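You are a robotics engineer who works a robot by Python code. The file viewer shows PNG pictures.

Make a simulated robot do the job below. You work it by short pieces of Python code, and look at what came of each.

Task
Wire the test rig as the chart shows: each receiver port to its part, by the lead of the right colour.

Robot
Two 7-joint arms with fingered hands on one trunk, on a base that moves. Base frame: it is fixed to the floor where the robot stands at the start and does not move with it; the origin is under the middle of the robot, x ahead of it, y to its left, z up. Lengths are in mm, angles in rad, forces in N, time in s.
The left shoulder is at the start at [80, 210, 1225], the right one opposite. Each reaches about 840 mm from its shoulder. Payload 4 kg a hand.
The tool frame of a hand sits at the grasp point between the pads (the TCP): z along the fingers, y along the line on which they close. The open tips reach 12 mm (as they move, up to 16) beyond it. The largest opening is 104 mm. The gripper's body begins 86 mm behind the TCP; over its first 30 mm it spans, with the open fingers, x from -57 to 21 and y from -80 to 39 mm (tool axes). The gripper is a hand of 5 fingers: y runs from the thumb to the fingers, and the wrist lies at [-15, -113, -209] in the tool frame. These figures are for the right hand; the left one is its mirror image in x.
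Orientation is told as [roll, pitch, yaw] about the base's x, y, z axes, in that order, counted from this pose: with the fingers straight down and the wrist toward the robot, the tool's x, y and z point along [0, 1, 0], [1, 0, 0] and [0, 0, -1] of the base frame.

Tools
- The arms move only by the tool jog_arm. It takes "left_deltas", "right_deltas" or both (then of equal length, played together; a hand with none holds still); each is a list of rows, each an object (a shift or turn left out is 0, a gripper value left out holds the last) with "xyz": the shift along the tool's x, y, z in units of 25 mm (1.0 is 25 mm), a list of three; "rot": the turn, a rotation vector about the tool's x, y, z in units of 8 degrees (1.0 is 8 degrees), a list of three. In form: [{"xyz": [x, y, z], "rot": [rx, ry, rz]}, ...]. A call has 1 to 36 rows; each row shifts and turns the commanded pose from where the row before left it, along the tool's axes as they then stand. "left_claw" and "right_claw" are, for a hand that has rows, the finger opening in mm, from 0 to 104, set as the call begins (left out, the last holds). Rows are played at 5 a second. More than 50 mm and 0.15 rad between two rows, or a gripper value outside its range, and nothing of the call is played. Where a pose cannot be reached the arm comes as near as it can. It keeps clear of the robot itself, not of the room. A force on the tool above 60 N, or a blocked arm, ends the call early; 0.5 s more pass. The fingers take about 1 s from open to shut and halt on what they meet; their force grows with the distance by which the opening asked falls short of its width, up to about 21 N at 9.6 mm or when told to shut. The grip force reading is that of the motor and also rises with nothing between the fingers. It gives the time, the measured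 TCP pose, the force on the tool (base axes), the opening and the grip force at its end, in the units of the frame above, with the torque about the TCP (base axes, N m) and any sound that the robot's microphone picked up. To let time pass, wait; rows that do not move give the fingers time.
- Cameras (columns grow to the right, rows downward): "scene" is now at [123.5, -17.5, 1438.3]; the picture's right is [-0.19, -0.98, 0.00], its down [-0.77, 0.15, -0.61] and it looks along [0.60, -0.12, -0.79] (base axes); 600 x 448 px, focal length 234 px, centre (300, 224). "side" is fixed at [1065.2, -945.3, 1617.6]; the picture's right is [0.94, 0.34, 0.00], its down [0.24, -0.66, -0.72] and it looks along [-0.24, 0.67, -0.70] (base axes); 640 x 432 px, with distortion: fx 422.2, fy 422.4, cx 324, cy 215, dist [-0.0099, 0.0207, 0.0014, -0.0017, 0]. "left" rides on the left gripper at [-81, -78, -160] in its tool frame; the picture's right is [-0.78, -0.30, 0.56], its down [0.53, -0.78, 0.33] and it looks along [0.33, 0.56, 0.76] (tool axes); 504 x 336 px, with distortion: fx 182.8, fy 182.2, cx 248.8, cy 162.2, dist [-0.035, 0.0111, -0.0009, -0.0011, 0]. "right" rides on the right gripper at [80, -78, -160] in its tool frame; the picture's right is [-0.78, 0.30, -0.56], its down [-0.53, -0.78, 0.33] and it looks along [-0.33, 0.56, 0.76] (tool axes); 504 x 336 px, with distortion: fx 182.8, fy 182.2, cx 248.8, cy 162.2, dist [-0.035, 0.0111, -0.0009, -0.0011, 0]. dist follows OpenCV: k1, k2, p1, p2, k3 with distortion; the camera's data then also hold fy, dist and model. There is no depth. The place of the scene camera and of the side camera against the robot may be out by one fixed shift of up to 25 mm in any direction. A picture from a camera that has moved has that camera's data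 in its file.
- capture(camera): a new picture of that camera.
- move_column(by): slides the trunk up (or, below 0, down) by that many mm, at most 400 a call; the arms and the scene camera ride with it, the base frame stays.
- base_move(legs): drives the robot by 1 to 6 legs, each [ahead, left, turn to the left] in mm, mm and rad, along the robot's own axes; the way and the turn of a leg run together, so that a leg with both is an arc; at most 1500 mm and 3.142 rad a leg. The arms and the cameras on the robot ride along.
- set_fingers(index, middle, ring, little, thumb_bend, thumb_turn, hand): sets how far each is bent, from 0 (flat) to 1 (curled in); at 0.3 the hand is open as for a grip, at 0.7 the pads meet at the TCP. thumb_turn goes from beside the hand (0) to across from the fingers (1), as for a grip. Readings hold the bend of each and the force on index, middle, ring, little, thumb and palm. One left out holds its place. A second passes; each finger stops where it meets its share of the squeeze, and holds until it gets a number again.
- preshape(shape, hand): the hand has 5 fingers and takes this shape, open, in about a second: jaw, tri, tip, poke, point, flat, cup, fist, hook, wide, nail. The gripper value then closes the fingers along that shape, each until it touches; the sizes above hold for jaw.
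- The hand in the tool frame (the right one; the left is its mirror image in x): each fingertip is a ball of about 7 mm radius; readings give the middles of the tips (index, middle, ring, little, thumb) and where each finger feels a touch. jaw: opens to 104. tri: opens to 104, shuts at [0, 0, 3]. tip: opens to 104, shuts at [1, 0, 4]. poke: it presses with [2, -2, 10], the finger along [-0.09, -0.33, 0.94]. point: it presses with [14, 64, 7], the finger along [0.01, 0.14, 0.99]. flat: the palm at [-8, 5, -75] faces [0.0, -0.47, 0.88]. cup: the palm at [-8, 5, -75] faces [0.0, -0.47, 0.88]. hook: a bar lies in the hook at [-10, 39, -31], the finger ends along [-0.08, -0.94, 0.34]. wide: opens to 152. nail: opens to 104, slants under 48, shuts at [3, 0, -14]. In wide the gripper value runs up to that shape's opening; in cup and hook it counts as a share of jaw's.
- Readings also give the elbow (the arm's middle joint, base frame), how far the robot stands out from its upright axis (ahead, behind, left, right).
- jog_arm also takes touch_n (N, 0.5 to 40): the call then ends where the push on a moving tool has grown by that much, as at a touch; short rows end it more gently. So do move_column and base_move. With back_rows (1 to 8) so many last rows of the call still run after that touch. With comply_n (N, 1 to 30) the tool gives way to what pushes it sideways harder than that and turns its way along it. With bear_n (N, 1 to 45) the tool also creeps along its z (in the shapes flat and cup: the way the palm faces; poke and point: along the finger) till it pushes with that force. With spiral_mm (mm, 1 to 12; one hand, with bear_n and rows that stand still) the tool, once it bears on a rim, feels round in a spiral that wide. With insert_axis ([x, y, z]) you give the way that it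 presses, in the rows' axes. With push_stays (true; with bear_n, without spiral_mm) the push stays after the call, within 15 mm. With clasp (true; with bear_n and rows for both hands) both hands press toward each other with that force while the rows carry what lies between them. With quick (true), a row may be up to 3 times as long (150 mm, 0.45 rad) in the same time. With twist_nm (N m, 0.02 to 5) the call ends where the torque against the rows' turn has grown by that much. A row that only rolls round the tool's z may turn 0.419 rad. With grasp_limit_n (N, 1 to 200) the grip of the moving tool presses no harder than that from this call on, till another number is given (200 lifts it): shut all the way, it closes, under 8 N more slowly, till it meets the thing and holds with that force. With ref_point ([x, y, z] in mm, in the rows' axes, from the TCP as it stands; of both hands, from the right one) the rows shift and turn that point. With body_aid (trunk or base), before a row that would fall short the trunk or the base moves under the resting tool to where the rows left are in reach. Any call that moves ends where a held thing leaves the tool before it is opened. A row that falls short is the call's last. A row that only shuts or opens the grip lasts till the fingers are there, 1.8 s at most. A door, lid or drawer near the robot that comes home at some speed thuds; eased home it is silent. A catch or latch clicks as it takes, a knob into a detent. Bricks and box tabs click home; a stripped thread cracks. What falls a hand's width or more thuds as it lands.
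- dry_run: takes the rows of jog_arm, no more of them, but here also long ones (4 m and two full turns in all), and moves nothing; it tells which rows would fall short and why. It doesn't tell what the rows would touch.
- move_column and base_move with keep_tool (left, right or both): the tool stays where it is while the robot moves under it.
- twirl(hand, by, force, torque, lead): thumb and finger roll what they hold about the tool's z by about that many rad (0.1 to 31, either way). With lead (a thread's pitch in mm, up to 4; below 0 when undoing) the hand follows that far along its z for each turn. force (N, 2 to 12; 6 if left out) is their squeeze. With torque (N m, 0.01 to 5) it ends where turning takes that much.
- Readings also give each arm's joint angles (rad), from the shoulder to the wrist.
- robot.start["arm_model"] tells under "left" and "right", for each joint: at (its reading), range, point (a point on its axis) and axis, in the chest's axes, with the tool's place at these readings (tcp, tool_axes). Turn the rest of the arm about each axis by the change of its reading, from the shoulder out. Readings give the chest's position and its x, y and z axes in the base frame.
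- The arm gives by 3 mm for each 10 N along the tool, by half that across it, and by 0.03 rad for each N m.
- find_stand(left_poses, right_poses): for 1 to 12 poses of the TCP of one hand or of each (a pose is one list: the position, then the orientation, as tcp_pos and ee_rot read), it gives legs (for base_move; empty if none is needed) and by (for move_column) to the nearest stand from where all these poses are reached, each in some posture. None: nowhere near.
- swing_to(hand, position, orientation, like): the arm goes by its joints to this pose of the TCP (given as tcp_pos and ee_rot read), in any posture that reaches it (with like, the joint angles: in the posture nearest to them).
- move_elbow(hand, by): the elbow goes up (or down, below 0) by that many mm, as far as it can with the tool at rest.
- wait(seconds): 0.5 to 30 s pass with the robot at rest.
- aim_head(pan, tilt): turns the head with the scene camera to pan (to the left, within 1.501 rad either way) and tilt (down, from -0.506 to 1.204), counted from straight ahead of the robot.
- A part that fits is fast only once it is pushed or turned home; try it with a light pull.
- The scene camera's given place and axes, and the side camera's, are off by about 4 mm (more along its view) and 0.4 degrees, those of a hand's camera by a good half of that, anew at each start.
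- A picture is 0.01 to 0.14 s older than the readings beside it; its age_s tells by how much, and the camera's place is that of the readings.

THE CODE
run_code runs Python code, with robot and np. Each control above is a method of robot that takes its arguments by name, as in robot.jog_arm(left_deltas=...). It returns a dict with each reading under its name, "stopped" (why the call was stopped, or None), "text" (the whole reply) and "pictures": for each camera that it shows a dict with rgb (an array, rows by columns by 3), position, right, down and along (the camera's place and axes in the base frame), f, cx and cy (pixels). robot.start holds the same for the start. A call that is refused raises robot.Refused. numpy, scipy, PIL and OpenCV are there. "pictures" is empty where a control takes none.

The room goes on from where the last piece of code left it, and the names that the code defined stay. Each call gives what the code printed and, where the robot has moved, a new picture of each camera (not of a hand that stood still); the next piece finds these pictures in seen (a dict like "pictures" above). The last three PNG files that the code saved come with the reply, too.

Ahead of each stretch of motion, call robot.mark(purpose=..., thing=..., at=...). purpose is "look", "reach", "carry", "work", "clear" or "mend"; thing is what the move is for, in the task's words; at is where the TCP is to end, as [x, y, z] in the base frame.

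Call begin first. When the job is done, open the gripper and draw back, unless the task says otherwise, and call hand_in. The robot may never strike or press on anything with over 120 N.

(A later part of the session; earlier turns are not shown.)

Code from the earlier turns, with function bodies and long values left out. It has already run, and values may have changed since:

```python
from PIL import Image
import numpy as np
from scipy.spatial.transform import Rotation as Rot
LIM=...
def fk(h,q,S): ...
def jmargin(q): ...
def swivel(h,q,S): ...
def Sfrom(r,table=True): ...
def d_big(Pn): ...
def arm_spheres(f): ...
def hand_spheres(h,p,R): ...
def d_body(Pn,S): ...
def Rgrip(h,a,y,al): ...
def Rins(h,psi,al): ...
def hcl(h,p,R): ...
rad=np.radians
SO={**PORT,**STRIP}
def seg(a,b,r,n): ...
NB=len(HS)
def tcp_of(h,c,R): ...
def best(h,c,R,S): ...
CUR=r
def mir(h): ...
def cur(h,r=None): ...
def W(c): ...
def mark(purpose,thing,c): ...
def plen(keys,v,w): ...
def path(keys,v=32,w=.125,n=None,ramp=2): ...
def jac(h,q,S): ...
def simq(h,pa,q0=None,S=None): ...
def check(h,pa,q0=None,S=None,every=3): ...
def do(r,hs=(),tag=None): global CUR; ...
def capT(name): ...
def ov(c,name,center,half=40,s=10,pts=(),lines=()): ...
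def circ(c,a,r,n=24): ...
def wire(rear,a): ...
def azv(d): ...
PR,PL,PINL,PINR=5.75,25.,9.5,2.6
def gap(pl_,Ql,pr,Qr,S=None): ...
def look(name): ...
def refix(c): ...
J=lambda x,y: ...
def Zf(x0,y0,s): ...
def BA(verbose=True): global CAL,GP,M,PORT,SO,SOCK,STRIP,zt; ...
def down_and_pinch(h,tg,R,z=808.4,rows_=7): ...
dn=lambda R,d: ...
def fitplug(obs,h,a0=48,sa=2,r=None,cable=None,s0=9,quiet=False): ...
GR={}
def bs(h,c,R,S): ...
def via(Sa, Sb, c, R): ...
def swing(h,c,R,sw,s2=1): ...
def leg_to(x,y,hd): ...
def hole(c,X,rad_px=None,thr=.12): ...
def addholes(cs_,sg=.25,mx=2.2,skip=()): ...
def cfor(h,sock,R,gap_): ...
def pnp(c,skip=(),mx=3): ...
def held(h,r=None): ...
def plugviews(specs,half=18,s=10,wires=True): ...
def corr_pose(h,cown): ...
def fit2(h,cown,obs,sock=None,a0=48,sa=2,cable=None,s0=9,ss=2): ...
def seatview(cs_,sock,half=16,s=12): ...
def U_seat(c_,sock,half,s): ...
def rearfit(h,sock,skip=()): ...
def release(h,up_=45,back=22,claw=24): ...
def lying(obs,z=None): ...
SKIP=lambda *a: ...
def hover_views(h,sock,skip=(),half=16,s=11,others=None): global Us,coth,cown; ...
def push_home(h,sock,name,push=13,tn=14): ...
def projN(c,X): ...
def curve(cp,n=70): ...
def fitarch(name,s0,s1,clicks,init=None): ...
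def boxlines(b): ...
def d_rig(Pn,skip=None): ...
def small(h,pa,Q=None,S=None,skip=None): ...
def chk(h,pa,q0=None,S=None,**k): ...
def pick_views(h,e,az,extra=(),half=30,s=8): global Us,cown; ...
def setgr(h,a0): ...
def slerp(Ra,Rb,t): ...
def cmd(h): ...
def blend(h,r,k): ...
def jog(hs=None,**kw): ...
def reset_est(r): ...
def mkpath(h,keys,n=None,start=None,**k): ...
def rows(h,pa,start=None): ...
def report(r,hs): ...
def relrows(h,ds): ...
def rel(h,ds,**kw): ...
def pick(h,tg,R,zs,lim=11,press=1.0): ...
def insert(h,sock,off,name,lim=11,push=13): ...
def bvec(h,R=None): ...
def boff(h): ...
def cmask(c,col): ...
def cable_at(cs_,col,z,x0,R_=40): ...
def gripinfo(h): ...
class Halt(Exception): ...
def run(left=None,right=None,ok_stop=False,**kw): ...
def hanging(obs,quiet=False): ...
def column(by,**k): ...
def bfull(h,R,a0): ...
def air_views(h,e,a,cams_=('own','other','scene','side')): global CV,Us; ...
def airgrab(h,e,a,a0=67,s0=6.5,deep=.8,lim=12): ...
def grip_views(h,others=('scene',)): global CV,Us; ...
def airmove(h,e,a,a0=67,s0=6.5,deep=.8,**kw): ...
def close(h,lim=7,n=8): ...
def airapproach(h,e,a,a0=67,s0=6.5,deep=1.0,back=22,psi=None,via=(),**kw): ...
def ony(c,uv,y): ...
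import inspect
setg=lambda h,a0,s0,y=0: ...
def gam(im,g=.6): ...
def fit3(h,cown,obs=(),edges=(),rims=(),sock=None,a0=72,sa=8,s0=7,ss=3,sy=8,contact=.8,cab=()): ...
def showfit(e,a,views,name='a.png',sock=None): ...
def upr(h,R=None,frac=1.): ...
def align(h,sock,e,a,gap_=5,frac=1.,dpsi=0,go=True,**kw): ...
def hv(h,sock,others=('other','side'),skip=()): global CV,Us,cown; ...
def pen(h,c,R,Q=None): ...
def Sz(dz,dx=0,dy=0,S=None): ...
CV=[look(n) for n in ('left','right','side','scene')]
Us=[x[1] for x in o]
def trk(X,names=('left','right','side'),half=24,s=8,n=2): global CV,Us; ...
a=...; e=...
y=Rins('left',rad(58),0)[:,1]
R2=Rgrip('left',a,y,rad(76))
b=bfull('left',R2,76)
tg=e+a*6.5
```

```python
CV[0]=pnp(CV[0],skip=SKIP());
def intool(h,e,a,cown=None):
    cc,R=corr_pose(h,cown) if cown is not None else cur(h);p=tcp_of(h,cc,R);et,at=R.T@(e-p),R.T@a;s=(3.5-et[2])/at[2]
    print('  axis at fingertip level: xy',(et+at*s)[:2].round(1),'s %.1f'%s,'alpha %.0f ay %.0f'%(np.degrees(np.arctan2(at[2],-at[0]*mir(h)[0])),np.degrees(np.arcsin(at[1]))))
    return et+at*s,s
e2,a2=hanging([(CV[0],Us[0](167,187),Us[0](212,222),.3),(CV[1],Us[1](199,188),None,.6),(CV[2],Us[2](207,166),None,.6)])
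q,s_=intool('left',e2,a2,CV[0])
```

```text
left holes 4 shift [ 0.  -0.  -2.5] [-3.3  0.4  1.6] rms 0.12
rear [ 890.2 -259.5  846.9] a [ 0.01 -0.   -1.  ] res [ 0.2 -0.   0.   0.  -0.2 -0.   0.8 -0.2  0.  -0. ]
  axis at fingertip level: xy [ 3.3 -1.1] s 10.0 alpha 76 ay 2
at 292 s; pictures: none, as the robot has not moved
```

```python
def centre(h,q,s_,s0=7.,x0=0.,y0=-.5,**kw):
    cc,R=cmd(h);a_=np.array([0,0,-1.]);d=R@np.array([q[0]-x0*mir(h)[0],q[1]-y0,0])+R@GR[h][1]*(s0-s_)
    n=max(2,int(np.ceil(np.linalg.norm(d)/3)));return rel(h,[d/n]*n,**kw)
r=centre('left',q,9.)
r=close('left',7)
grip_views('left',('scene','side'))
```

```text
left c [ 890.1 -258.7  841.8] sw 114 jm 0.38 armcl 117 F [ 0.3 -0.4  0.5] w 28.8 ff [0.1, 0.0]
left c [ 889.9 -258.8  841.7] sw 114 jm 0.38 armcl 117 F [-0.2 -0.6 -0.1] w 3.4 ff [4.3, 5.4]
  tips [[-8.9, 8.1, 3.6], [9.1, 5.8, 4.3], [1.4, -11.7, 2.3]] touch [[-6.2, 4.1, 4.4], [3.6, 2.8, 6.9], None, None, [-0.6, -6.2, 2.9]] [4.3, 2.1, 0.1, 0.0, 5.4, 0.0]
at 295 s; pictures: scene, left, side
```

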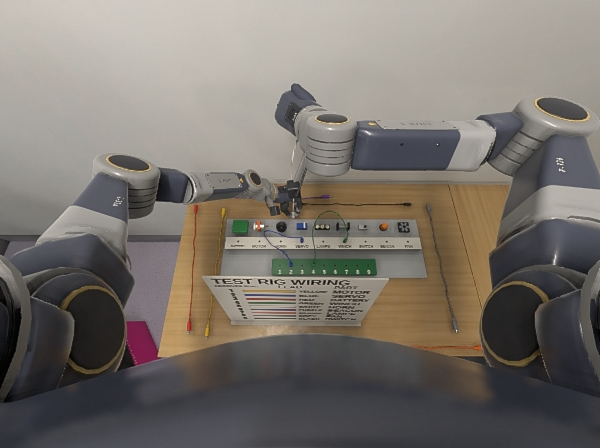

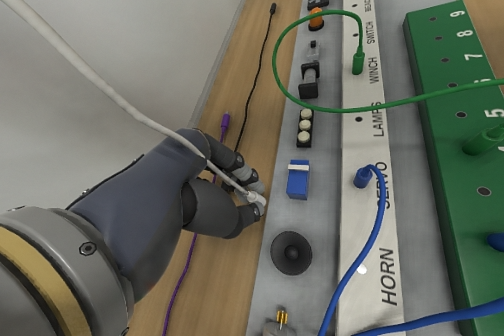

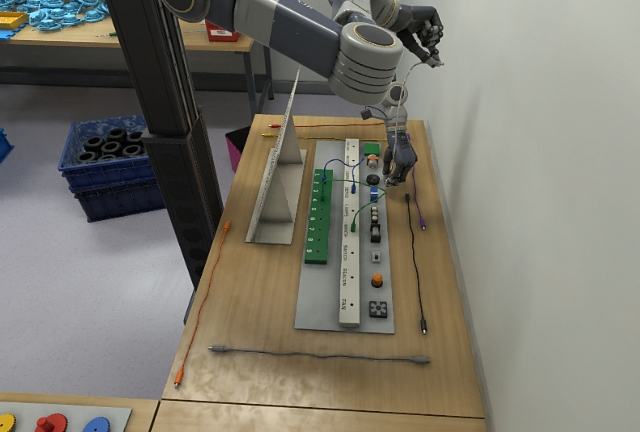

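```python
cR=look('right');sd=pnp(look('side'),skip=SKIP());cc,R=cur('right');e,a=GR['right'];e,a=cc+R@e,R@a
o=[ov(c_,None,e+a*10,hf,s_) for c_,hf,s_ in ((cR,20,12),(sd,20,12))];Us=[x[1] for x in o]
cL=look('left');cc,R=cur('left');o.append(ov(cL,None,cc,20,12));Us.append(o[-1][1])
Image.fromarray(np.hstack([x[0] for x in o])).save('c.png')
S=Sfrom(CUR)
for ps in (30,45,60,75,90,105):
    R=Rins('right',rad(ps),rad(45));c=SO[5]+[0,0,15]
    b_=best('right',c,R,Sz(-80));Pn,rs=hand_spheres('right',tcp_of('right',c,R),R)
    print(ps,pen('right',c,R),'hcl',int(hcl('right',tcp_of('right',c,R),R)),'rig',int((d_rig(Pn[:NB],None)-rs[:NB]).min()),b_)
```

```text
side holes 12 shift [-0.5  1.1 -0.5] [ 0.4 -0.6 -0.7] rms 0.15
30 {'green': (6, [794, -443, 867])} hcl 16 rig 11 none
45 {'green': (1, [795, -443, 875])} hcl 42 rig 7 +[35..85 c87] -[35..85 c87]
60 {'green': (-7, [801, -442, 889])} hcl 56 rig 6 +[15..100 c117] -[15..100 c117]
75 {'green': (2, [816, -436, 905])} hcl 60 rig 6 +[20..110 c118] -[20..115 c119]
90 {'green': (-14, [828, -429, 912])} hcl 63 rig 0 +[35..120 c119] -[35..125 c120]
105 {'green': (-14, [854, -412, 919])} hcl 59 rig -4 +[50..130 c116] -[50..130 c116]
at 295 s; pictures: c.png
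```

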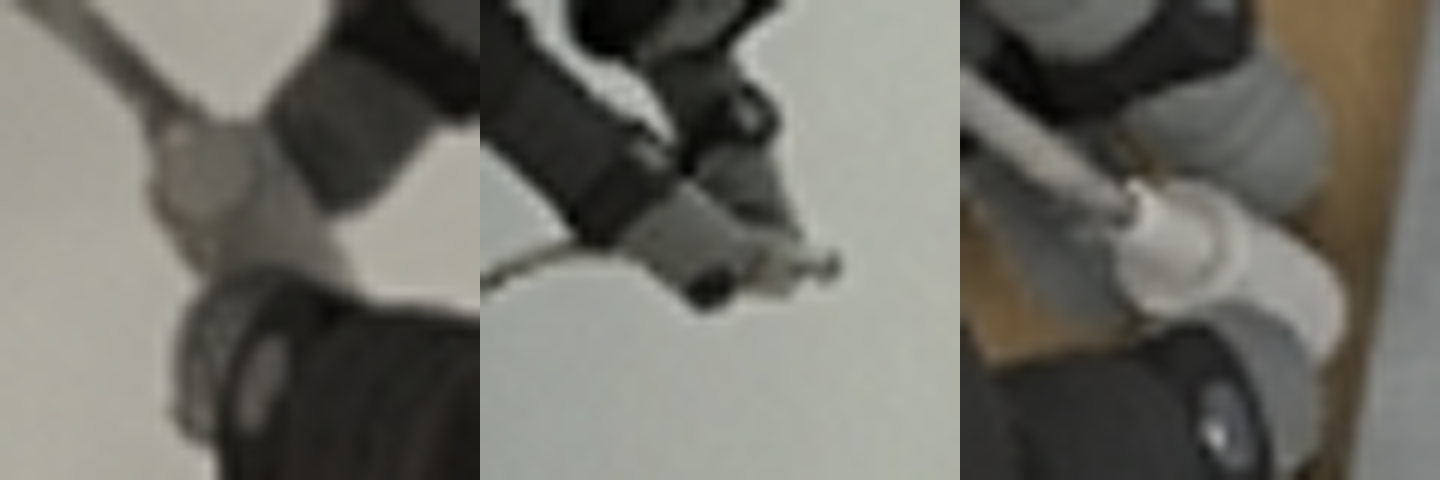

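```python
eR,aR=fit3('right',cR,obs=[(cR,Us[0](212,190),0,.4),(sd,Us[1](360,264),PL+PINL,1.),(sd,Us[1](315,267),PL,1.)],edges=[(cR,Us[0](290,172),.3),(cR,Us[0](345,262),.3),(cR,Us[0](180,255),.4)],cab=[(cR,Us[0](160,120),.4),(sd,Us[1](140,248),1.)],a0=45,sa=8,s0=7.5,ss=1.5,sy=3)
eL,aL=fit3('left',cL,obs=[(cL,Us[2](222,246),0,.4)],edges=[(cL,Us[2](285,197),.3),(cL,Us[2](360,255),.3)],rims=[(cL,Us[2](388,305),PL,.3),(cL,Us[2](370,355),PL,.4)],cab=[(cL,Us[2](165,207),.4)],a0=78,sa=5,s0=7,ss=1.5,sy=5)
L_=wire(eR,aR);Image.fromarray(np.hstack([ov(c_,None,eR+aR*10,20,12,lines=L_)[0] for c_ in (cR,sd)]+[ov(cL,None,eL+aL*10,20,12,lines=wire(eL,aL))[0]])).save('c.png')
e,a=GR['right'];bt=np.array([a@cur('right')[1].T@[0,0,0]]);at=GR['right'][1];bt=np.array([at[2],0,-at[0]]);print('toward tips',GR['right'][0]@bt)
```

```text
right alpha 38.0 ay 2.7 s 8.6 rear(tool) [ 9.  -1.6  0.4] a [ 0.84 -0.51  0.18] tip-hole  sd [1.  1.2 1.4] 
  res [ 0.2 -0.7  1.6 -0.2  1.2 -0.8  1.  -0.2 -0.1 -0.8 -0.5  1.  -0.4  0.8 -0.9  0.9]
left alpha 80.2 ay 1.1 s 7.1 rear(tool) [-1.9 -1.  -3.5] a [-0.06 -0.02 -1.  ] tip-hole  sd [0.6 0.5 1. ] 
  res [ 0.6 -0.9  0.7 -0.3 -0.5 -0.4  0.4  2.7 -0.3 -0.   0.1  0.4  0.2]
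toward tips 2.8154886749521415
at 295 s; pictures: c.png
```

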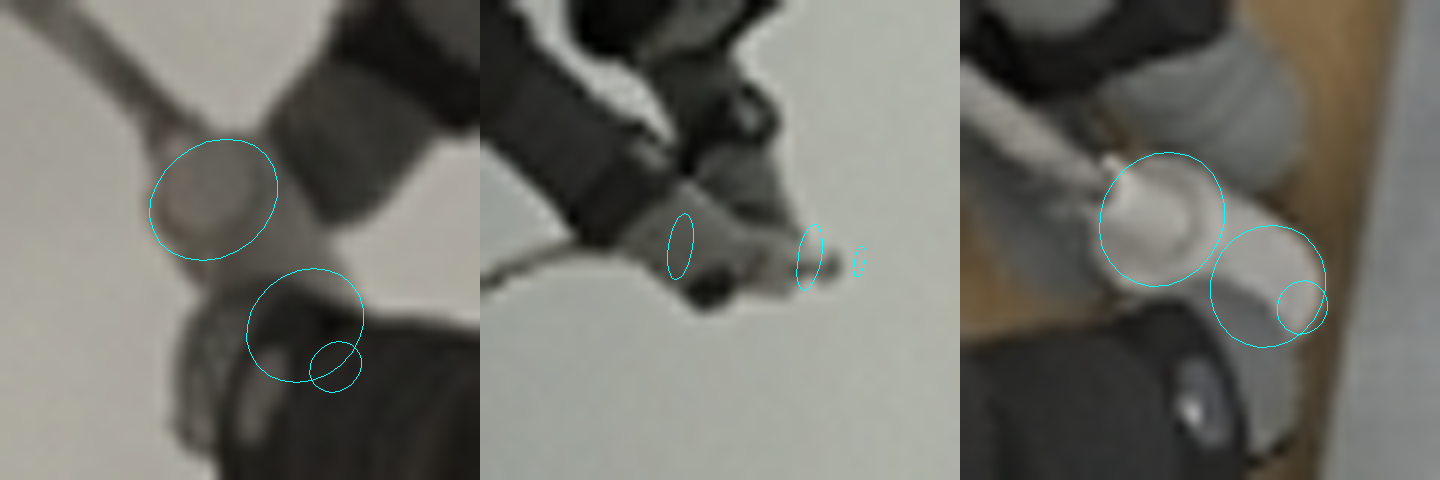

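```python
cl,Rl=cmd('left');cr,Rr=cmd('right')
RLh=Rins('left',rad(50),rad(80));cLh=np.array([775,-335,1235.])
RRh=Rins('right',rad(58),rad(44));cRh=np.array([790,-388,915.])
def seesaw(kl,kr,n=None,**k):
    pl=mkpath('left',kl,v=22,n=n);pr=mkpath('right',kr,n=len(pl))
    Ql=chk('left',pl);Qr=chk('right',pr)
    d=[np.linalg.norm(a[0]-b[0]) for a,b in zip(pl,pr)];print('gap',gap(pl,Ql,pr,Qr),'dist',np.round(d[::3]),'max j2',Ql[:,1].max().round(2),Qr[:,1].max().round(2))
    return pl,pr
pl,pr=seesaw([(cl+[-5,15,60],Rl),(np.array([835,-205,1040.]),slerp(Rl,RLh,.5)),(np.array([795,-260,1180.]),RLh),(cLh,RLh)],
 [(np.array([935,-385,1185.]),slerp(Rr,RRh,.1)),(np.array([880,-460,1070.]),slerp(Rr,RRh,.5)),(np.array([815,-425,965.]),slerp(Rr,RRh,.9)),(cRh,RRh)])
```

```text
left n 24 armcl 116 handcl 79 jm -0.01 err 0.0 sw [120, 127, 135, 145, 135, 126] qend [ 0.41  2.17 -1.9   2.09  1.48 -0.45  1.04]
  rig 43@0 table 51 {}
right n 24 armcl 130 handcl 85 jm 0.49 err 0.0 sw [86, 85, 93, 81, 74, 72] qend [ 0.87  0.81 -1.89  0.92  2.19 -1.11 -1.03]
  rig 68@23 table 105 {'green': '-7@23'}
gap 157 dist [381. 324. 280. 265. 256. 249. 267. 306.] max j2 2.17 1.44
at 295 s; pictures: none, as the robot has not moved
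```

```python
res_=[]
ql=np.array(CUR['left_joint angles'])
for dz in (0,35):
  for xy in ((775,-335),(850,-335),(900,-300),(900,-380),(800,-420)):
    for ps in (20,50,80):
      for ae in (80,100,120):
        RLh=Rins('left',rad(ps),rad(ae));cLh=np.array([*xy,1225.])
        pl=mkpath('left',[(cl+[-5,15,60],Rl),(np.array([(xy[0]+890)/2,-225,1060.]),slerp(Rl,RLh,.5)),(cLh,RLh)],v=45)
        Q=simq('left',pl,S=Sz(dz));f=fk('left',Q[-1],Sz(dz));Pn,rs=arm_spheres(f)
        res_.append((round(Q[:,1].max(),2),dz,xy,ps,ae,round(float(jmargin(Q).min()),2),int((d_big(Pn)-rs).min()),int(hcl('left',tcp_of('left',cLh,RLh),RLh))))
for x in sorted(res_)[:25]: print(x)
print(LIM)
```

```text
(np.float64(1.86), 35, (900, -380), 80, 80, 0.26, 62, 74)
(np.float64(1.87), 35, (775, -335), 20, 100, 0.08, 148, 181)
(np.float64(1.87), 35, (900, -300), 80, 80, 0.26, 65, 74)
(np.float64(1.93), 0, (900, -380), 80, 80, 0.23, 62, 74)
(np.float64(1.95), 0, (900, -300), 80, 80, 0.21, 64, 74)
(np.float64(1.95), 35, (850, -335), 80, 80, 0.21, 112, 124)
(np.float64(1.99), 35, (775, -335), 20, 120, 0.0, 224, 181)
(np.float64(2.01), 35, (800, -420), 20, 120, -0.01, 249, 200)
(np.float64(2.03), 0, (850, -335), 80, 80, 0.13, 112, 124)
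(np.float64(2.04), 0, (900, -380), 20, 120, 0.03, 97, 114)
(np.float64(2.04), 35, (800, -420), 80, 80, 0.13, 158, 174)
(np.float64(2.07), 35, (900, -380), 20, 120, -0.01, 229, 114)
(np.float64(2.08), 35, (850, -335), 20, 120, 0.01, 234, 164)
(np.float64(2.09), 35, (775, -335), 80, 80, 0.07, 185, 190)
(np.float64(2.11), 0, (800, -420), 80, 80, 0.05, 158, 174)
(np.float64(2.11), 0, (850, -335), 50, 80, 0.06, 147, 127)
(np.float64(2.11), 35, (850, -335), 20, 80, -0.01, 229, 145)
(np.float64(2.12), 35, (900, -300), 80, 100, 0.05, 132, 104)
(np.float64(2.13), 0, (850, -335), 50, 100, -0.01, 215, 150)
(np.float64(2.13), 35, (850, -335), 50, 100, -0.01, 227, 150)
(np.float64(2.13), 35, (900, -380), 80, 100, 0.03, 130, 104)
(np.float64(2.14), 35, (850, -335), 50, 80, 0.02, 165, 127)
(np.float64(2.15), 0, (900, -380), 20, 80, -0.01, 177, 95)
(np.float64(2.15), 35, (775, -335), 50, 120, 0.02, 235, 184)
(np.float64(2.15), 35, (900, -380), 50, 100, -0.01, 179, 100)
[[-1.87  1.87]
 [-1.15  2.16]
 [-2.57  2.57]
 [ 0.03  2.57]
 [-2.86  2.86]
 [-2.01  2.01]
 [-3.    3.  ]]
at 295 s; pictures: none, as the robot has not moved
```

```python
def elbow_to(h,c,R,q,sw,S=None):
    S=S or Sfrom(CUR);p=tcp_of(h,c,R);s0=np.degrees(swivel(h,q,S)) if abs(swivel(h,q,S))<4 else swivel(h,q,S);q=np.array(q);Qs=[q]
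    for k in range(400):
        _,_,J=jac(h,q,S);n=np.linalg.svd(J)[2][-1];f=lambda q:swivel(h,q,S)
        d=(f(q+n*1e-3)-f(q));cur_=f(q);tgt=sw if abs(cur_)>4 else rad(sw)
        if abs(cur_-tgt)<(.7 if abs(cur_)>4 else .012): break
        q=simq(h,[(c,R)],q+n*.02*np.sign(d*(tgt-cur_)),S)[0];Qs.append(q)
    return np.array(Qs)
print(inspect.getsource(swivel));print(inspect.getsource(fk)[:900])
for sw in (95,85,75):
    Qs=elbow_to('left',cl,Rl,ql,sw);print(sw,len(Qs),Qs[-1].round(2))
    for dz in (0,35):
      for xy,ps,ae in (((775,-335),50,80),((775,-335),65,80),((850,-300),60,80),((775,-335),50,95)):
        RLh=Rins('left',rad(ps),rad(ae));cLh=np.array([*xy,1225.])
        pl=mkpath('left',[(cl+[-5,15,60],Rl),(np.array([(xy[0]+890)/2,-225,1060.]),slerp(Rl,RLh,.5)),(cLh,RLh)],v=45)
        Q=simq('left',pl,q0=Qs[-1],S=Sz(dz));f=fk('left',Q[-1],Sz(dz));Pn,rs=arm_spheres(f)
        print('  ',round(Q[:,1].max(),2),dz,xy,ps,ae,round(float(jmargin(Q).min()),2),int((d_big(Pn)-rs).min()),Q[-1].round(2))
```

```text
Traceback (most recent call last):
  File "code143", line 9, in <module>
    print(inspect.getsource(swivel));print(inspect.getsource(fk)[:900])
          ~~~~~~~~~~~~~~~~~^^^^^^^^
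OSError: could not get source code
at 295 s; pictures: none, as the robot has not moved
```

```python
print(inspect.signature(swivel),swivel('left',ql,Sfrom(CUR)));f=fk('left',ql,Sfrom(CUR));print(type(f),f.keys() if isinstance(f,dict) else [np.shape(x) for x in f])
for sw in (95,85,75):
    Qs=elbow_to('left',cl,Rl,ql,sw);print(sw,len(Qs),Qs[-1].round(2))
    for dz in (0,35):
      for xy,ps,ae in (((775,-335),50,80),((775,-335),65,80),((850,-300),60,80),((775,-335),50,95)):
        RLh=Rins('left',rad(ps),rad(ae));cLh=np.array([*xy,1225.])
        pl=mkpath('left',[(cl+[-5,15,60],Rl),(np.array([(xy[0]+890)/2,-225,1060.]),slerp(Rl,RLh,.5)),(cLh,RLh)],v=45)
        Q=simq('left',pl,q0=Qs[-1],S=Sz(dz));f=fk('left',Q[-1],Sz(dz));Pn,rs=arm_spheres(f)
        print('  ',round(Q[:,1].max(),2),dz,xy,ps,ae,round(float(jmargin(Q).min()),2),int((d_big(Pn)-rs).min()),Q[-1].round(2))
```

```text
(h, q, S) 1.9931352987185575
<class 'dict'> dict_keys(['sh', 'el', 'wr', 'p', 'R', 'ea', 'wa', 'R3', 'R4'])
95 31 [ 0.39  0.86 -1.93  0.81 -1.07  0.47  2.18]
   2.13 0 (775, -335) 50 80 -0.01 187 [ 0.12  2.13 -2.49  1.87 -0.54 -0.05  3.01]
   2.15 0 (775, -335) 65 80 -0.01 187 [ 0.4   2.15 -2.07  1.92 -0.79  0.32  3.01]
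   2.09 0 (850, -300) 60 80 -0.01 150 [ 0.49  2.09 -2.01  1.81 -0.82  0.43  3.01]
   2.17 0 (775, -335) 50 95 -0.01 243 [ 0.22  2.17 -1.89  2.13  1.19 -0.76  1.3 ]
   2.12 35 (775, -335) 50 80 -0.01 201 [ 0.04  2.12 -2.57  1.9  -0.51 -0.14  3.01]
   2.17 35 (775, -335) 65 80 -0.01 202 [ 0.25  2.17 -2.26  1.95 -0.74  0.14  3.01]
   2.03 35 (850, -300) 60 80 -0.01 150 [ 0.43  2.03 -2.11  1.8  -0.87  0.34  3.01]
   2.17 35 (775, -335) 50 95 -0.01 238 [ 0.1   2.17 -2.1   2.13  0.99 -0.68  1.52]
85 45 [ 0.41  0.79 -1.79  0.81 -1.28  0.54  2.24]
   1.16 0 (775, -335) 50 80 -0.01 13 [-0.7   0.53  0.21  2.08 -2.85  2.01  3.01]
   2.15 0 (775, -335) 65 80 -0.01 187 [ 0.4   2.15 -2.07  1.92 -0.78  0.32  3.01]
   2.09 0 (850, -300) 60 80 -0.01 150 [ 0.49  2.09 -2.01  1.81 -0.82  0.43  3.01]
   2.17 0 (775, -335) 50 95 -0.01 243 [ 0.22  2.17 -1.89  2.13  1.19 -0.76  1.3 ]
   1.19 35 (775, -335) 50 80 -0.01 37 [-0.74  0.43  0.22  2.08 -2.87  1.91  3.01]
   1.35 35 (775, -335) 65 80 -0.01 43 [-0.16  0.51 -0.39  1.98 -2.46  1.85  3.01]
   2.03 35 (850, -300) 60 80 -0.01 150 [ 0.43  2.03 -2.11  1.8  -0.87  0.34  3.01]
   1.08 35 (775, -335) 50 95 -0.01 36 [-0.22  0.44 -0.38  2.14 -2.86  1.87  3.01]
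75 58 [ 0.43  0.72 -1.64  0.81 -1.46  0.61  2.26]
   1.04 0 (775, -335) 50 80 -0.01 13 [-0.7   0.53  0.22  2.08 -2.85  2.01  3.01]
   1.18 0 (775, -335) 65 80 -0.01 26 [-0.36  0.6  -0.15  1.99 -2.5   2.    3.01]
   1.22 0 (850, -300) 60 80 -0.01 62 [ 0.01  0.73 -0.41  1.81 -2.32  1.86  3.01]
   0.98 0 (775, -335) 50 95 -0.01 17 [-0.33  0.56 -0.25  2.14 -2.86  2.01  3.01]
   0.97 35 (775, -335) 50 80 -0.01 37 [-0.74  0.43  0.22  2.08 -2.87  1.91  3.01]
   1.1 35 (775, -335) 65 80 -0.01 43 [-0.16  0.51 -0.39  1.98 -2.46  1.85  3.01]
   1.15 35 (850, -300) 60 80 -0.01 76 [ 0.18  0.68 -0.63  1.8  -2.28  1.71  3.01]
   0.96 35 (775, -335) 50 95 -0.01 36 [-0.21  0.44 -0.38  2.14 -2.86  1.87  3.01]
at 295 s; pictures: none, as the robot has not moved
```

```python
cl,Rl=cmd('left');cr,Rr=cmd('right')
for ps in (50,62):
    RR=Rins('right',rad(ps),rad(48));c5=cfor('right',5,RR,12);RLh=Rins('left',rad(60),rad(80))
    pr=mkpath('right',[(np.array([925,-360,1150.]),slerp(Rr,RR,.1)),(np.array([830,-400,1040.]),slerp(Rr,RR,.55)),(c5+[15,-10,85],RR),(c5+[2,-2,25],RR),(c5,RR)],v=22)
    pl=mkpath('left',[(cl+[-2,12,45],Rl),(np.array([850,-215,925.]),RLh),(np.array([790,-198,935.]),RLh)],n=len(pr)-5)
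    Ql=chk('left',pl);Qr=chk('right',pr);print(c5.round(1),'gap',gap(pl,Ql,pr,Qr),[int(np.linalg.norm(a[0]-b[0])) for a,b in zip(pl,pr)][::3])
```

```text
left n 19 armcl 113 handcl 61 jm 0.04 err 0.0 sw [114, 117, 119, 120, 121, 123, 124] qend [ 0.66  1.33 -2.52  1.6  -0.66 -0.    2.08]
  rig 40@0 table 49 {}
right n 24 armcl 80 handcl 43 jm 0.19 err 0.0 sw [89, 86, 94, 86, 74, 69] qend [ 1.24  0.7  -2.26  1.15  2.13 -0.76 -1.08]
  rig 26@23 table 55 {'green': '11@22'}
[ 704.2 -366.1  860.9] gap 124 [381, 318, 264, 232, 215, 202, 192]
left n 20 armcl 113 handcl 61 jm 0.04 err 0.0 sw [117, 119, 121, 122, 124] qend [ 0.66  1.33 -2.52  1.6  -0.66 -0.    2.08]
  rig 40@0 table 48 {}
right n 25 armcl 94 handcl 56 jm 0.33 err 0.0 sw [89, 90, 97, 80, 76] qend [ 1.02  0.72 -2.17  1.04  2.16 -0.9  -1.14]
  rig 22@24 table 55 {'green': '4@23'}
[ 704.  -366.4  860.9] gap 119 [381, 321, 269, 235, 218, 204, 194]
at 295 s; pictures: none, as the robot has not moved
```

```python
RR=Rins('right',rad(54),rad(48));c5=cfor('right',5,RR,12);RLh=Rins('left',rad(68),rad(80))
pr=mkpath('right',[(np.array([925,-360,1150.]),slerp(Rr,RR,.1)),(np.array([830,-400,1040.]),slerp(Rr,RR,.55)),(c5+[15,-10,85],RR),(c5+[2,-2,25],RR),(c5,RR)],v=21)
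pl=mkpath('left',[(cl+[-2,12,45],Rl),(np.array([850,-215,925.]),RLh),(np.array([790,-196,930.]),RLh)],n=len(pr)-6)
pl=[(cl,Rl)]*2+pl
Ql=chk('left',pl);Qr=chk('right',pr)
mark('carry','white lead to port 5',c5)
r=run(left=pl,right=pr,grasp_limit_n=11,left_claw=0,right_claw=0)
gripinfo('left');gripinfo('right')
hv('right',5,others=('other','side','scene'),skip=('HORN','LAMPS'))
```

```text
left n 22 armcl 115 handcl 66 jm 0.1 err 0.0 sw [113, 117, 119, 117, 118, 119] qend [ 0.68  1.3  -2.46  1.53 -0.71  0.16  1.98]
  rig 38@0 table 46 {}
right n 26 armcl 86 handcl 49 jm 0.25 err 0.0 sw [89, 88, 89, 96, 78, 72] qend [ 1.16  0.71 -2.23  1.11  2.15 -0.8  -1.11]
  rig 24@25 table 55 {'green': '9@24'}
left c [ 790.4 -193.8  930.8] sw 120 jm 0.09 armcl 126 F [ 0.1 -0.1  0.2] w 3.6 ff [8.3, 9.7]
right c [ 703.7 -368.   861.2] sw 71 jm 0.33 armcl 84 F [ 0.9 -0.3 -0.8] w 7.2 ff [8.2, 8.2]
  err {'left': [0.4, 2.2, 0.8], 'right': [-0.5, -1.8, 0.4]}
  tips [[-10.6, 6.8, 4.3], [8.9, 5.2, 3.2], [0.7, -10.8, 2.7]] touch [[-6.7, 3.9, 2.4], [4.3, 2.8, 4.1], None, None, [-1.4, -6.3, 2.9]] [8.3, 1.3, 0.1, 0.0, 9.7, 0.0]
  tips [[1.4, 7.1, 4.7], [-7.7, -1.4, -58.9], [0.2, -10.6, 1.3]] touch [[1.1, 4.5, 5.4], None, None, None, [1.3, -6.7, 4.2]] [8.2, 0.0, 0.0, 0.0, 8.2, 0.0]
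right holes 2 shift [-0.5  0.6  0.1] [0.6 0.7 0.5] rms 0.06
left holes 4 shift [ 1.  -1.1 -1.4] [-1.   0.5 -0.3] rms 0.04
side holes 8 shift [-0.5  0.9 -0.4] [ 0.4 -0.5 -0. ] rms 0.2
scene holes 8 shift [-0.3  0.5  0.9] [-0.1 -1.1 -0.1] rms 0.87
[8.2, 0.0, 0.0, 0.0, 8.2, 0.0] [[1.4, 7.1, 4.7], [-7.7, -1.4, -58.9], [0.2, -10.6, 1.3]] pred tip-hole [-1.2 -1.4 12.4] a [ 0.17 -0.07 -0.98]
at 301 s; pictures: scene, right, left, side, a.png
```

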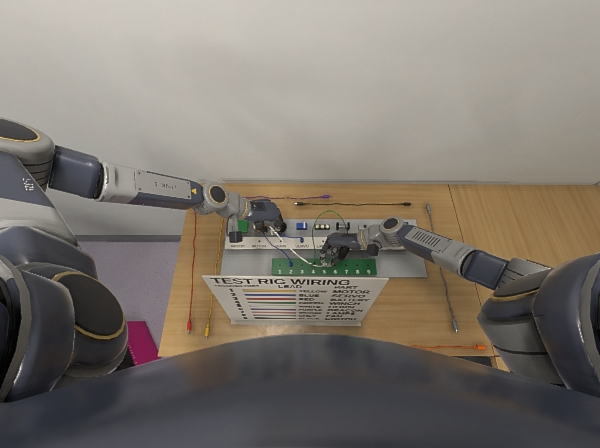

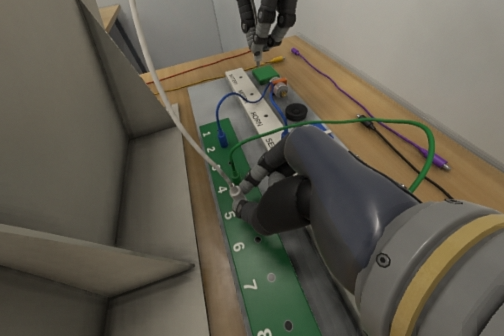

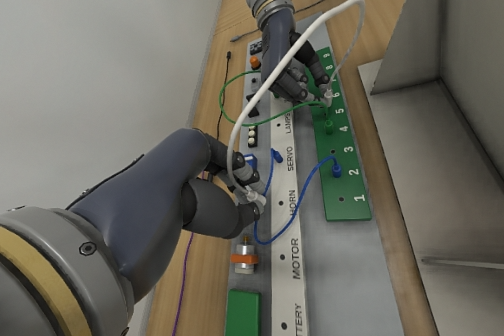

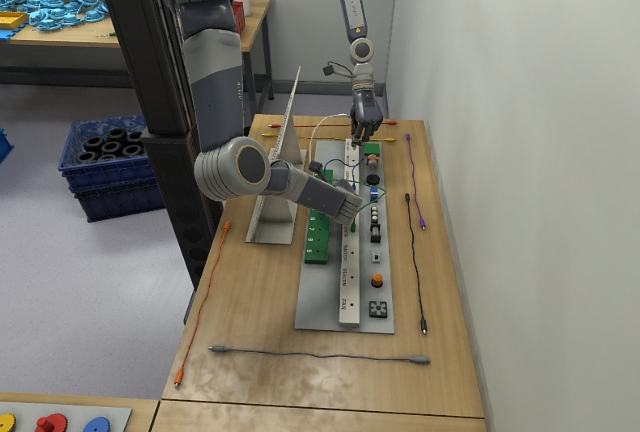

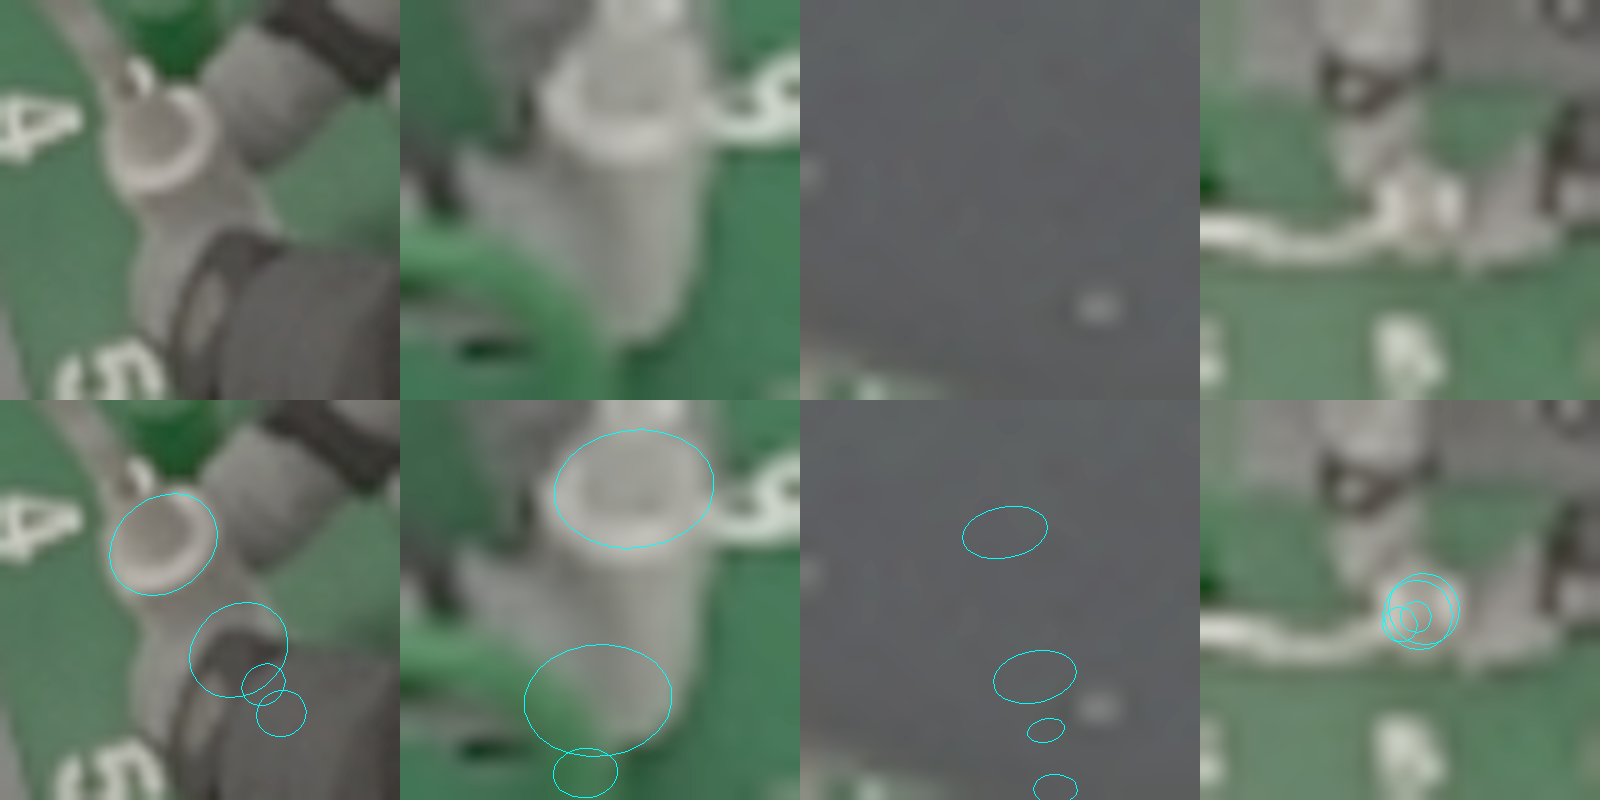

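```python
e,a=fit3('right',cown,obs=[(CV[0],Us[0](160,140),0,.3),(CV[1],Us[1](227,95),0,.3),(CV[3],Us[3](220,208),0,.4)],edges=[(CV[0],Us[0](248,170),.3),(CV[0],Us[0](275,215),.3),(CV[1],Us[1](302,200),.3),(CV[1],Us[1](290,290),.3)],rims=[(CV[1],Us[1](235,347),PL,.4)],cab=[(CV[0],Us[0](122,85),.5)],sock=5,a0=40,sa=5,s0=8.3,ss=1.5,sy=3)
showfit(e,a,[(CV[0],20,10),(CV[1],10,20),(CV[3],10,20)],'a.png',5)
at=GR['right'][1];bt=np.array([at[2],0,-at[0]]);print('toward tips',GR['right'][0]@bt)
```

```text
right alpha 38.8 ay 1.7 s 8.6 rear(tool) [ 9.1 -1.2  0.7] a [ 0.15 -0.07 -0.99] tip-hole [-1.9 -1.1 12.2] sd [0.4 1.  0.4] 
  res [ 0.5 -0.1  1.2 -0.4  0.1  0.   0.5  0.5  0.8  1.3 -0.6 -0.7  0.3  1.   0.2 -0.2  0.6]
toward tips 3.2005756798945266
at 301 s; pictures: a.png
```

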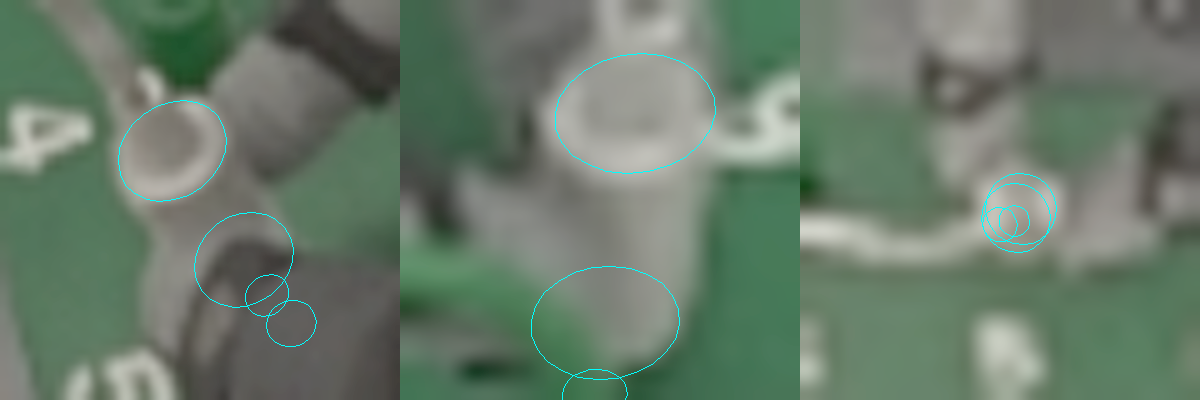

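```python
h='right';cc,R=cmd(h);dR=Rot.from_rotvec(R[:,1]*rad(-5)).as_matrix()
if (dR@a)[2]<a[2]: dR=dR.T
tip=e+a*(PL+PINL);rel_=R@(GR[h][0]+GR[h][1]*(PL+PINL));R2=dR@R;a2=dR@a
c2=cc+(SO[5]+[0,0,2.5]-tip)+rel_-dR@rel_;print(a2.round(2),(c2-cc).round(1))
pa=mkpath(h,[(c2,R2)],v=3,ramp=1)+[(c2+a2*k,R2) for k in np.arange(1,6.6,1.1)]
mark('work','white lead into port 5',SO[5]+[0,0,14])
r=jog(**{h+'_deltas':rows(h,pa)},touch_n=3);print(r['stopped'],(cur(h)[0]-pa[-1][0]).round(1))
if not r['stopped']:
    d=np.r_[a2[:2]*24,-.5];r=rel(h,[d/6]*6+[[0,0,0]],touch_n=4);print(r['stopped'])
gripinfo(h);hv('right',5,others=('other','scene'),skip=('HORN','LAMPS'))
```

```text
[ 0.21 -0.12 -0.97] [ 0.1  2.5 -9.9]
right c [ 705.8 -364.9  846. ] sw 71 jm 0.31 armcl 73 F [-0.4 -0.2 -0.2] w 0.1 ff [0.0, 0.0]
NOTE ['stopped in row 11 (right hand): the held thing left the tool']
stopped in row 11 (right hand): the held thing left the tool; the commanded pose is now the measured one [0.5 0.6 1.2]
  tips [[1.1, 4.0, 4.6], [-8.1, -3.2, -47.1], [-0.7, -6.9, 2.7]] touch None [0.0, 0.1, 0.0, 0.0, 0.0, 0.0]
right holes 3 shift [-0.3  2.1 -1.4] [ 2.   0.2 -0.1] rms 0.06
left holes 2 shift [ 0.8 -1.1 -1.2] [-0.9  0.3 -1.1] rms 0.03
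scene holes 8 shift [ 0.4 -0.7 -0.6] [ 0.3  0.4 -1.2] rms 0.54
[0.0, 0.1, 0.0, 0.0, 0.0, 0.0] [[1.1, 4.0, 4.6], [-8.1, -3.2, -47.1], [-0.7, -6.9, 2.7]] pred tip-hole [ 2.3  2.1 -4.4] a [ 0.21 -0.12 -0.97]
at 305 s; pictures: scene, right, side, a.png
```

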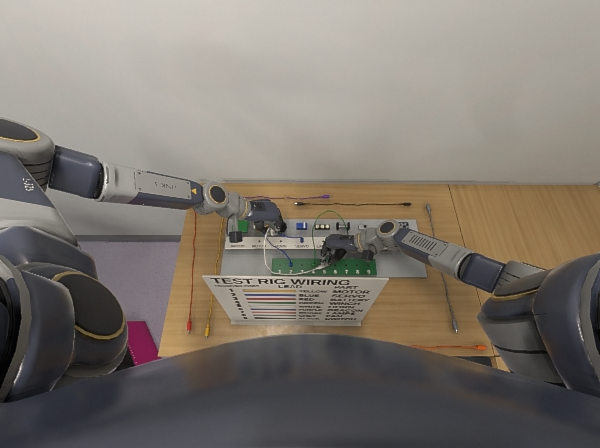

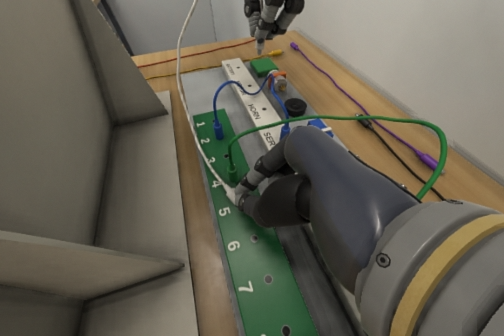

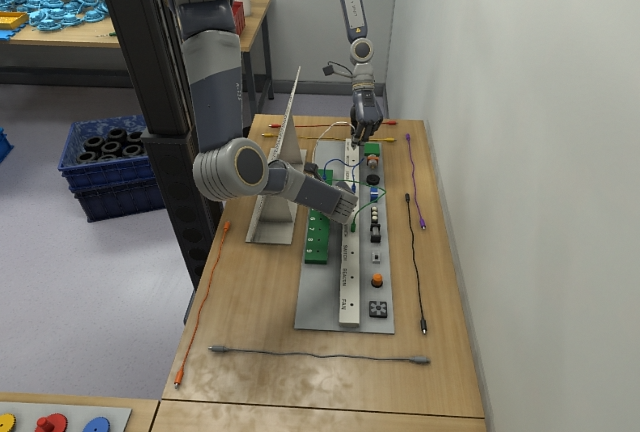

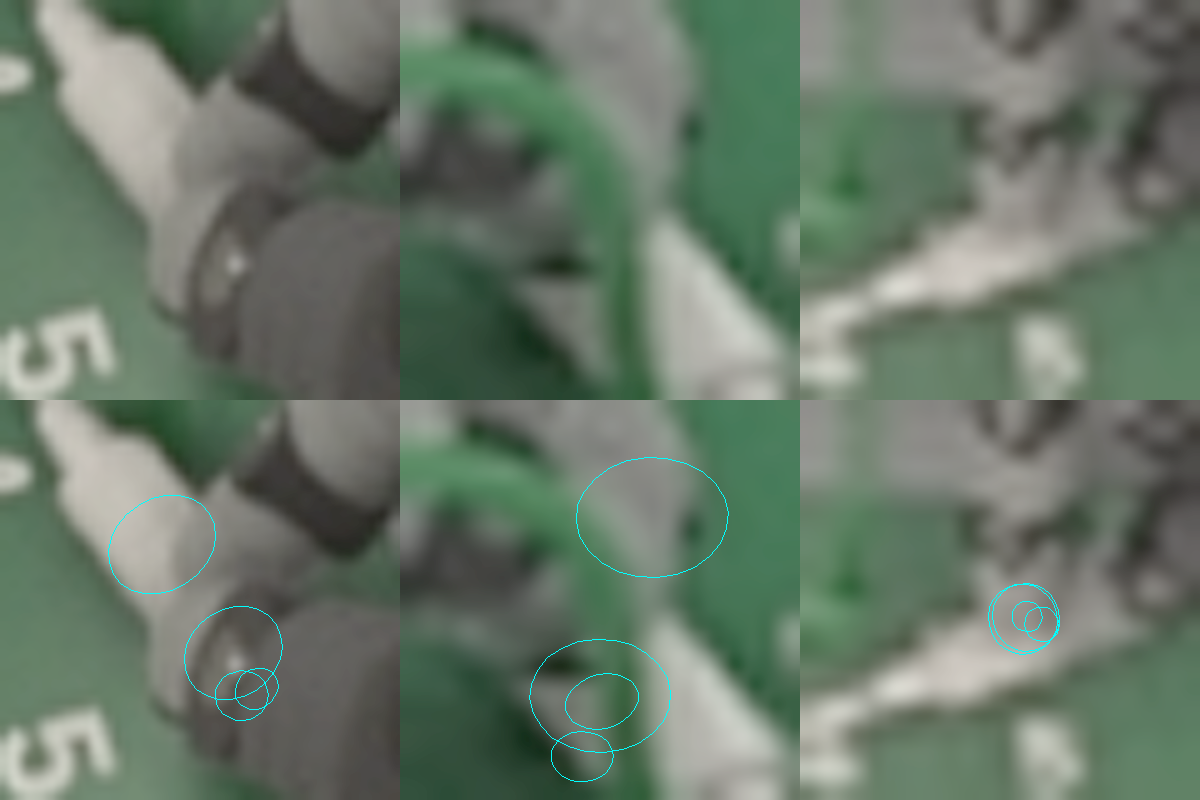

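```python
cl,Rl=cmd('left');ql=np.array(CUR['left_joint angles'])
def Rtilt(h,ps,ae,pit):
    R=Rins(h,rad(ps),rad(ae));y=R[:,1];ax=np.cross([0,0,-1.],y);return Rot.from_rotvec(ax*rad(pit)).as_matrix()@R
res_=[]
for dz in (0,35):
  for xy in ((750,-320),(800,-320)):
    for ps in (20,40,60,80):
      for ae in (80,100):
       for pit in (0,20,40):
        RLh=Rtilt('left',ps,ae,pit);cLh=np.array([*xy,1195.+pit*.5])
        pl=mkpath('left',[(cLh,RLh)],v=40)
        Q=simq('left',pl,S=Sz(dz));f=fk('left',Q[-1],Sz(dz));Pn,rs=arm_spheres(f)
        res_.append((round(float(Q[:,1].max()),2),dz,xy,ps,ae,pit,round(float(jmargin(Q).min()),2),int((d_big(Pn)-rs).min()),int((d_body(Pn[4:],Sz(dz))-rs[4:]).min()),int(hcl('left',tcp_of('left',cLh,RLh),RLh)),Q[-1].round(2).tolist()))
for x in sorted([x for x in res_ if x[6]>.03])[:25]: print(x)
```

```text
(1.21, 35, (800, -320), 80, 80, 40, 0.13, 194, 186, 183, [0.93, 1.15, -1.89, 1.79, -0.58, 0.56, 1.69])
(1.22, 35, (750, -320), 80, 80, 40, 0.13, 184, 170, 158, [1.03, 1.15, -2.0, 1.96, -0.64, 0.45, 1.69])
(1.23, 35, (750, -320), 60, 80, 40, 0.12, 148, 102, 155, [1.12, 1.15, -2.23, 2.19, -0.79, -0.1, 1.78])
(1.23, 35, (800, -320), 60, 80, 40, 0.13, 169, 145, 189, [1.04, 1.16, -2.08, 2.05, -0.72, 0.01, 1.81])
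(1.24, 35, (750, -320), 80, 100, 40, 0.12, 155, 103, 158, [1.11, 1.17, -2.2, 2.18, -0.91, -0.03, 1.65])
(1.24, 35, (800, -320), 80, 100, 40, 0.13, 178, 149, 168, [1.04, 1.15, -2.05, 2.04, -0.85, 0.1, 1.66])
(1.25, 35, (750, -320), 40, 80, 40, 0.12, 139, 29, 148, [1.0, 1.05, -2.43, 2.32, -0.81, -0.78, 1.7])
(1.26, 35, (800, -320), 40, 80, 40, 0.12, 143, 78, 166, [0.92, 1.15, -2.26, 2.21, -0.7, -0.68, 1.8])
(1.27, 35, (750, -320), 20, 80, 40, 0.05, 131, -21, 144, [0.8, 0.73, -2.47, 2.29, -0.9, -1.38, 1.56])
(1.28, 35, (800, -320), 20, 80, 40, 0.1, 139, 24, 157, [0.7, 0.9, -2.26, 2.23, -0.71, -1.3, 1.66])
(1.3, 35, (750, -320), 60, 100, 40, 0.1, 143, 32, 151, [0.86, 1.18, -2.42, 2.32, -0.83, -0.83, 1.58])
(1.32, 0, (800, -320), 80, 80, 40, 0.12, 193, 192, 183, [0.92, 1.25, -1.84, 1.85, -0.55, 0.53, 1.76])
(1.32, 35, (800, -320), 60, 100, 40, 0.12, 149, 80, 164, [0.82, 1.28, -2.28, 2.21, -0.75, -0.69, 1.69])
(1.33, 0, (750, -320), 80, 80, 40, 0.11, 186, 171, 158, [1.01, 1.25, -1.94, 2.03, -0.6, 0.42, 1.77])
(1.34, 35, (800, -320), 40, 100, 40, 0.07, 143, 27, 162, [0.54, 1.09, -2.27, 2.24, -0.62, -1.36, 1.56])
(1.35, 0, (800, -320), 60, 80, 40, 0.11, 171, 147, 189, [0.99, 1.3, -2.02, 2.12, -0.67, -0.05, 1.91])
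(1.36, 0, (750, -320), 60, 80, 40, 0.11, 149, 99, 155, [1.05, 1.31, -2.15, 2.27, -0.73, -0.18, 1.88])
(1.36, 0, (800, -320), 80, 100, 40, 0.11, 179, 149, 168, [0.99, 1.3, -1.99, 2.11, -0.8, 0.04, 1.77])
(1.37, 0, (750, -320), 80, 100, 40, 0.11, 157, 100, 158, [1.03, 1.33, -2.13, 2.26, -0.86, -0.12, 1.76])
(1.39, 0, (750, -320), 40, 80, 40, 0.1, 139, 25, 148, [0.85, 1.21, -2.33, 2.41, -0.67, -0.92, 1.76])
(1.4, 0, (800, -320), 40, 80, 40, 0.1, 143, 77, 166, [0.81, 1.33, -2.19, 2.29, -0.58, -0.78, 1.88])
(1.41, 0, (750, -320), 20, 80, 40, 0.07, 124, -32, 144, [0.55, 0.86, -2.28, 2.39, -0.74, -1.58, 1.57])
(1.42, 0, (800, -320), 20, 80, 40, 0.09, 139, 19, 157, [0.52, 1.09, -2.16, 2.32, -0.53, -1.46, 1.73])
(1.45, 0, (750, -320), 60, 100, 40, 0.1, 143, 31, 151, [0.73, 1.36, -2.33, 2.41, -0.69, -0.94, 1.65])
(1.46, 0, (750, -320), 40, 100, 40, 0.04, 151, -26, 145, [0.37, 1.07, -2.26, 2.4, -0.61, -1.66, 1.47])
at 305 s; pictures: none, as the robot has not moved
```

```python
cr,Rr=cur('right');cl,Rl=cmd('left')
RRw=Rins('right',rad(70),rad(77));cRw=np.array([775,-470,950.])
pr=mkpath('right',[(cr+[6,-10,25],Rr),(np.array([745,-420,925.]),slerp(Rr,RRw,.5)),(cRw,RRw)],start=(cr,Rr),v=22)
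RLh=Rtilt('left',72,95,32);cLh=np.array([775,-385,1222.])
pl=mkpath('left',[(np.array([770,-250,1050.]),slerp(Rl,RLh,.5)),(np.array([755,-340,1170.]),RLh),(cLh,RLh)],v=16,ramp=2)
Qr=chk('right',pr);Ql=chk('left',pl);print(gap(pl,Ql,pr[-1:],Qr[-1:]))
```

```text
right n 10 armcl 76 handcl 39 jm 0.3 err 0.0 sw [71, 76, 81, 82] qend [ 1.22  1.13 -2.2   1.52  1.92 -0.72 -1.13]
  rig 20@0 table 50 {'green': '11@0'}
left n 25 armcl 109 handcl 59 jm 0.1 err 0.0 sw [116, 113, 111, 118, 123] qend [ 0.46  1.71 -2.07  2.18 -0.31 -0.51  1.85]
  rig 109@0 table 140 {}
143
at 305 s; pictures: none, as the robot has not moved
```

```python
RLh=Rtilt('left',74,92,40);cLh=np.array([775,-388,1226.])
pl=mkpath('left',[(np.array([770,-250,1050.]),slerp(Rl,RLh,.55)),(np.array([755,-340,1170.]),RLh),(cLh,RLh)],v=16,ramp=2);Ql=chk('left',pl)
mark('mend','white lead',cRw)
r=run(right=pr)
r=do(robot.preshape(shape='tri',hand='right'),[])
mark('mend','white lead',cLh)
r=run(left=pl,right=[cmd('right')]*2,right_claw=28)
gripinfo('left')
```

```text
left n 25 armcl 94 handcl 56 jm 0.11 err 0.0 sw [107, 95, 85, 95, 106] qend [ 0.64  1.42 -2.01  2.13 -0.54 -0.3   1.79]
  rig 109@0 table 140 {}
right c [ 775.2 -469.5  948.5] sw 82 jm 0.37 armcl 163 F [-0.3  0.3  0.8] w 0.1 ff [0.1, 0.1]
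  err {'right': [0.2, 0.5, -1.5]}
left c [ 775.3 -388.9 1226.8] sw 107 jm 0.43 armcl 179 F [ 0.1  0.2 -0.2] w 0.0 ff [5.9, 7.5]
right c [ 775.  -469.7  948.6] sw 82 jm 0.37 armcl 163 F [-0.4 -0.2 -0.7] w 27.6 ff [0.0, 0.0]
  err {'left': [0.3, -0.9, 0.8], 'right': [-0.1, 0.1, -0.6]}
  tips [[-10.3, 5.8, 4.3], [8.4, 4.5, 3.3], [1.0, -11.2, 2.6]] touch [[-7.1, 4.1, 3.2], [3.7, 2.0, 6.1], None, None, [-0.2, -5.2, 2.9]] [5.9, 3.2, 0.0, 0.1, 7.5, 0.0]
at 315 s; pictures: scene, right, left, side
```

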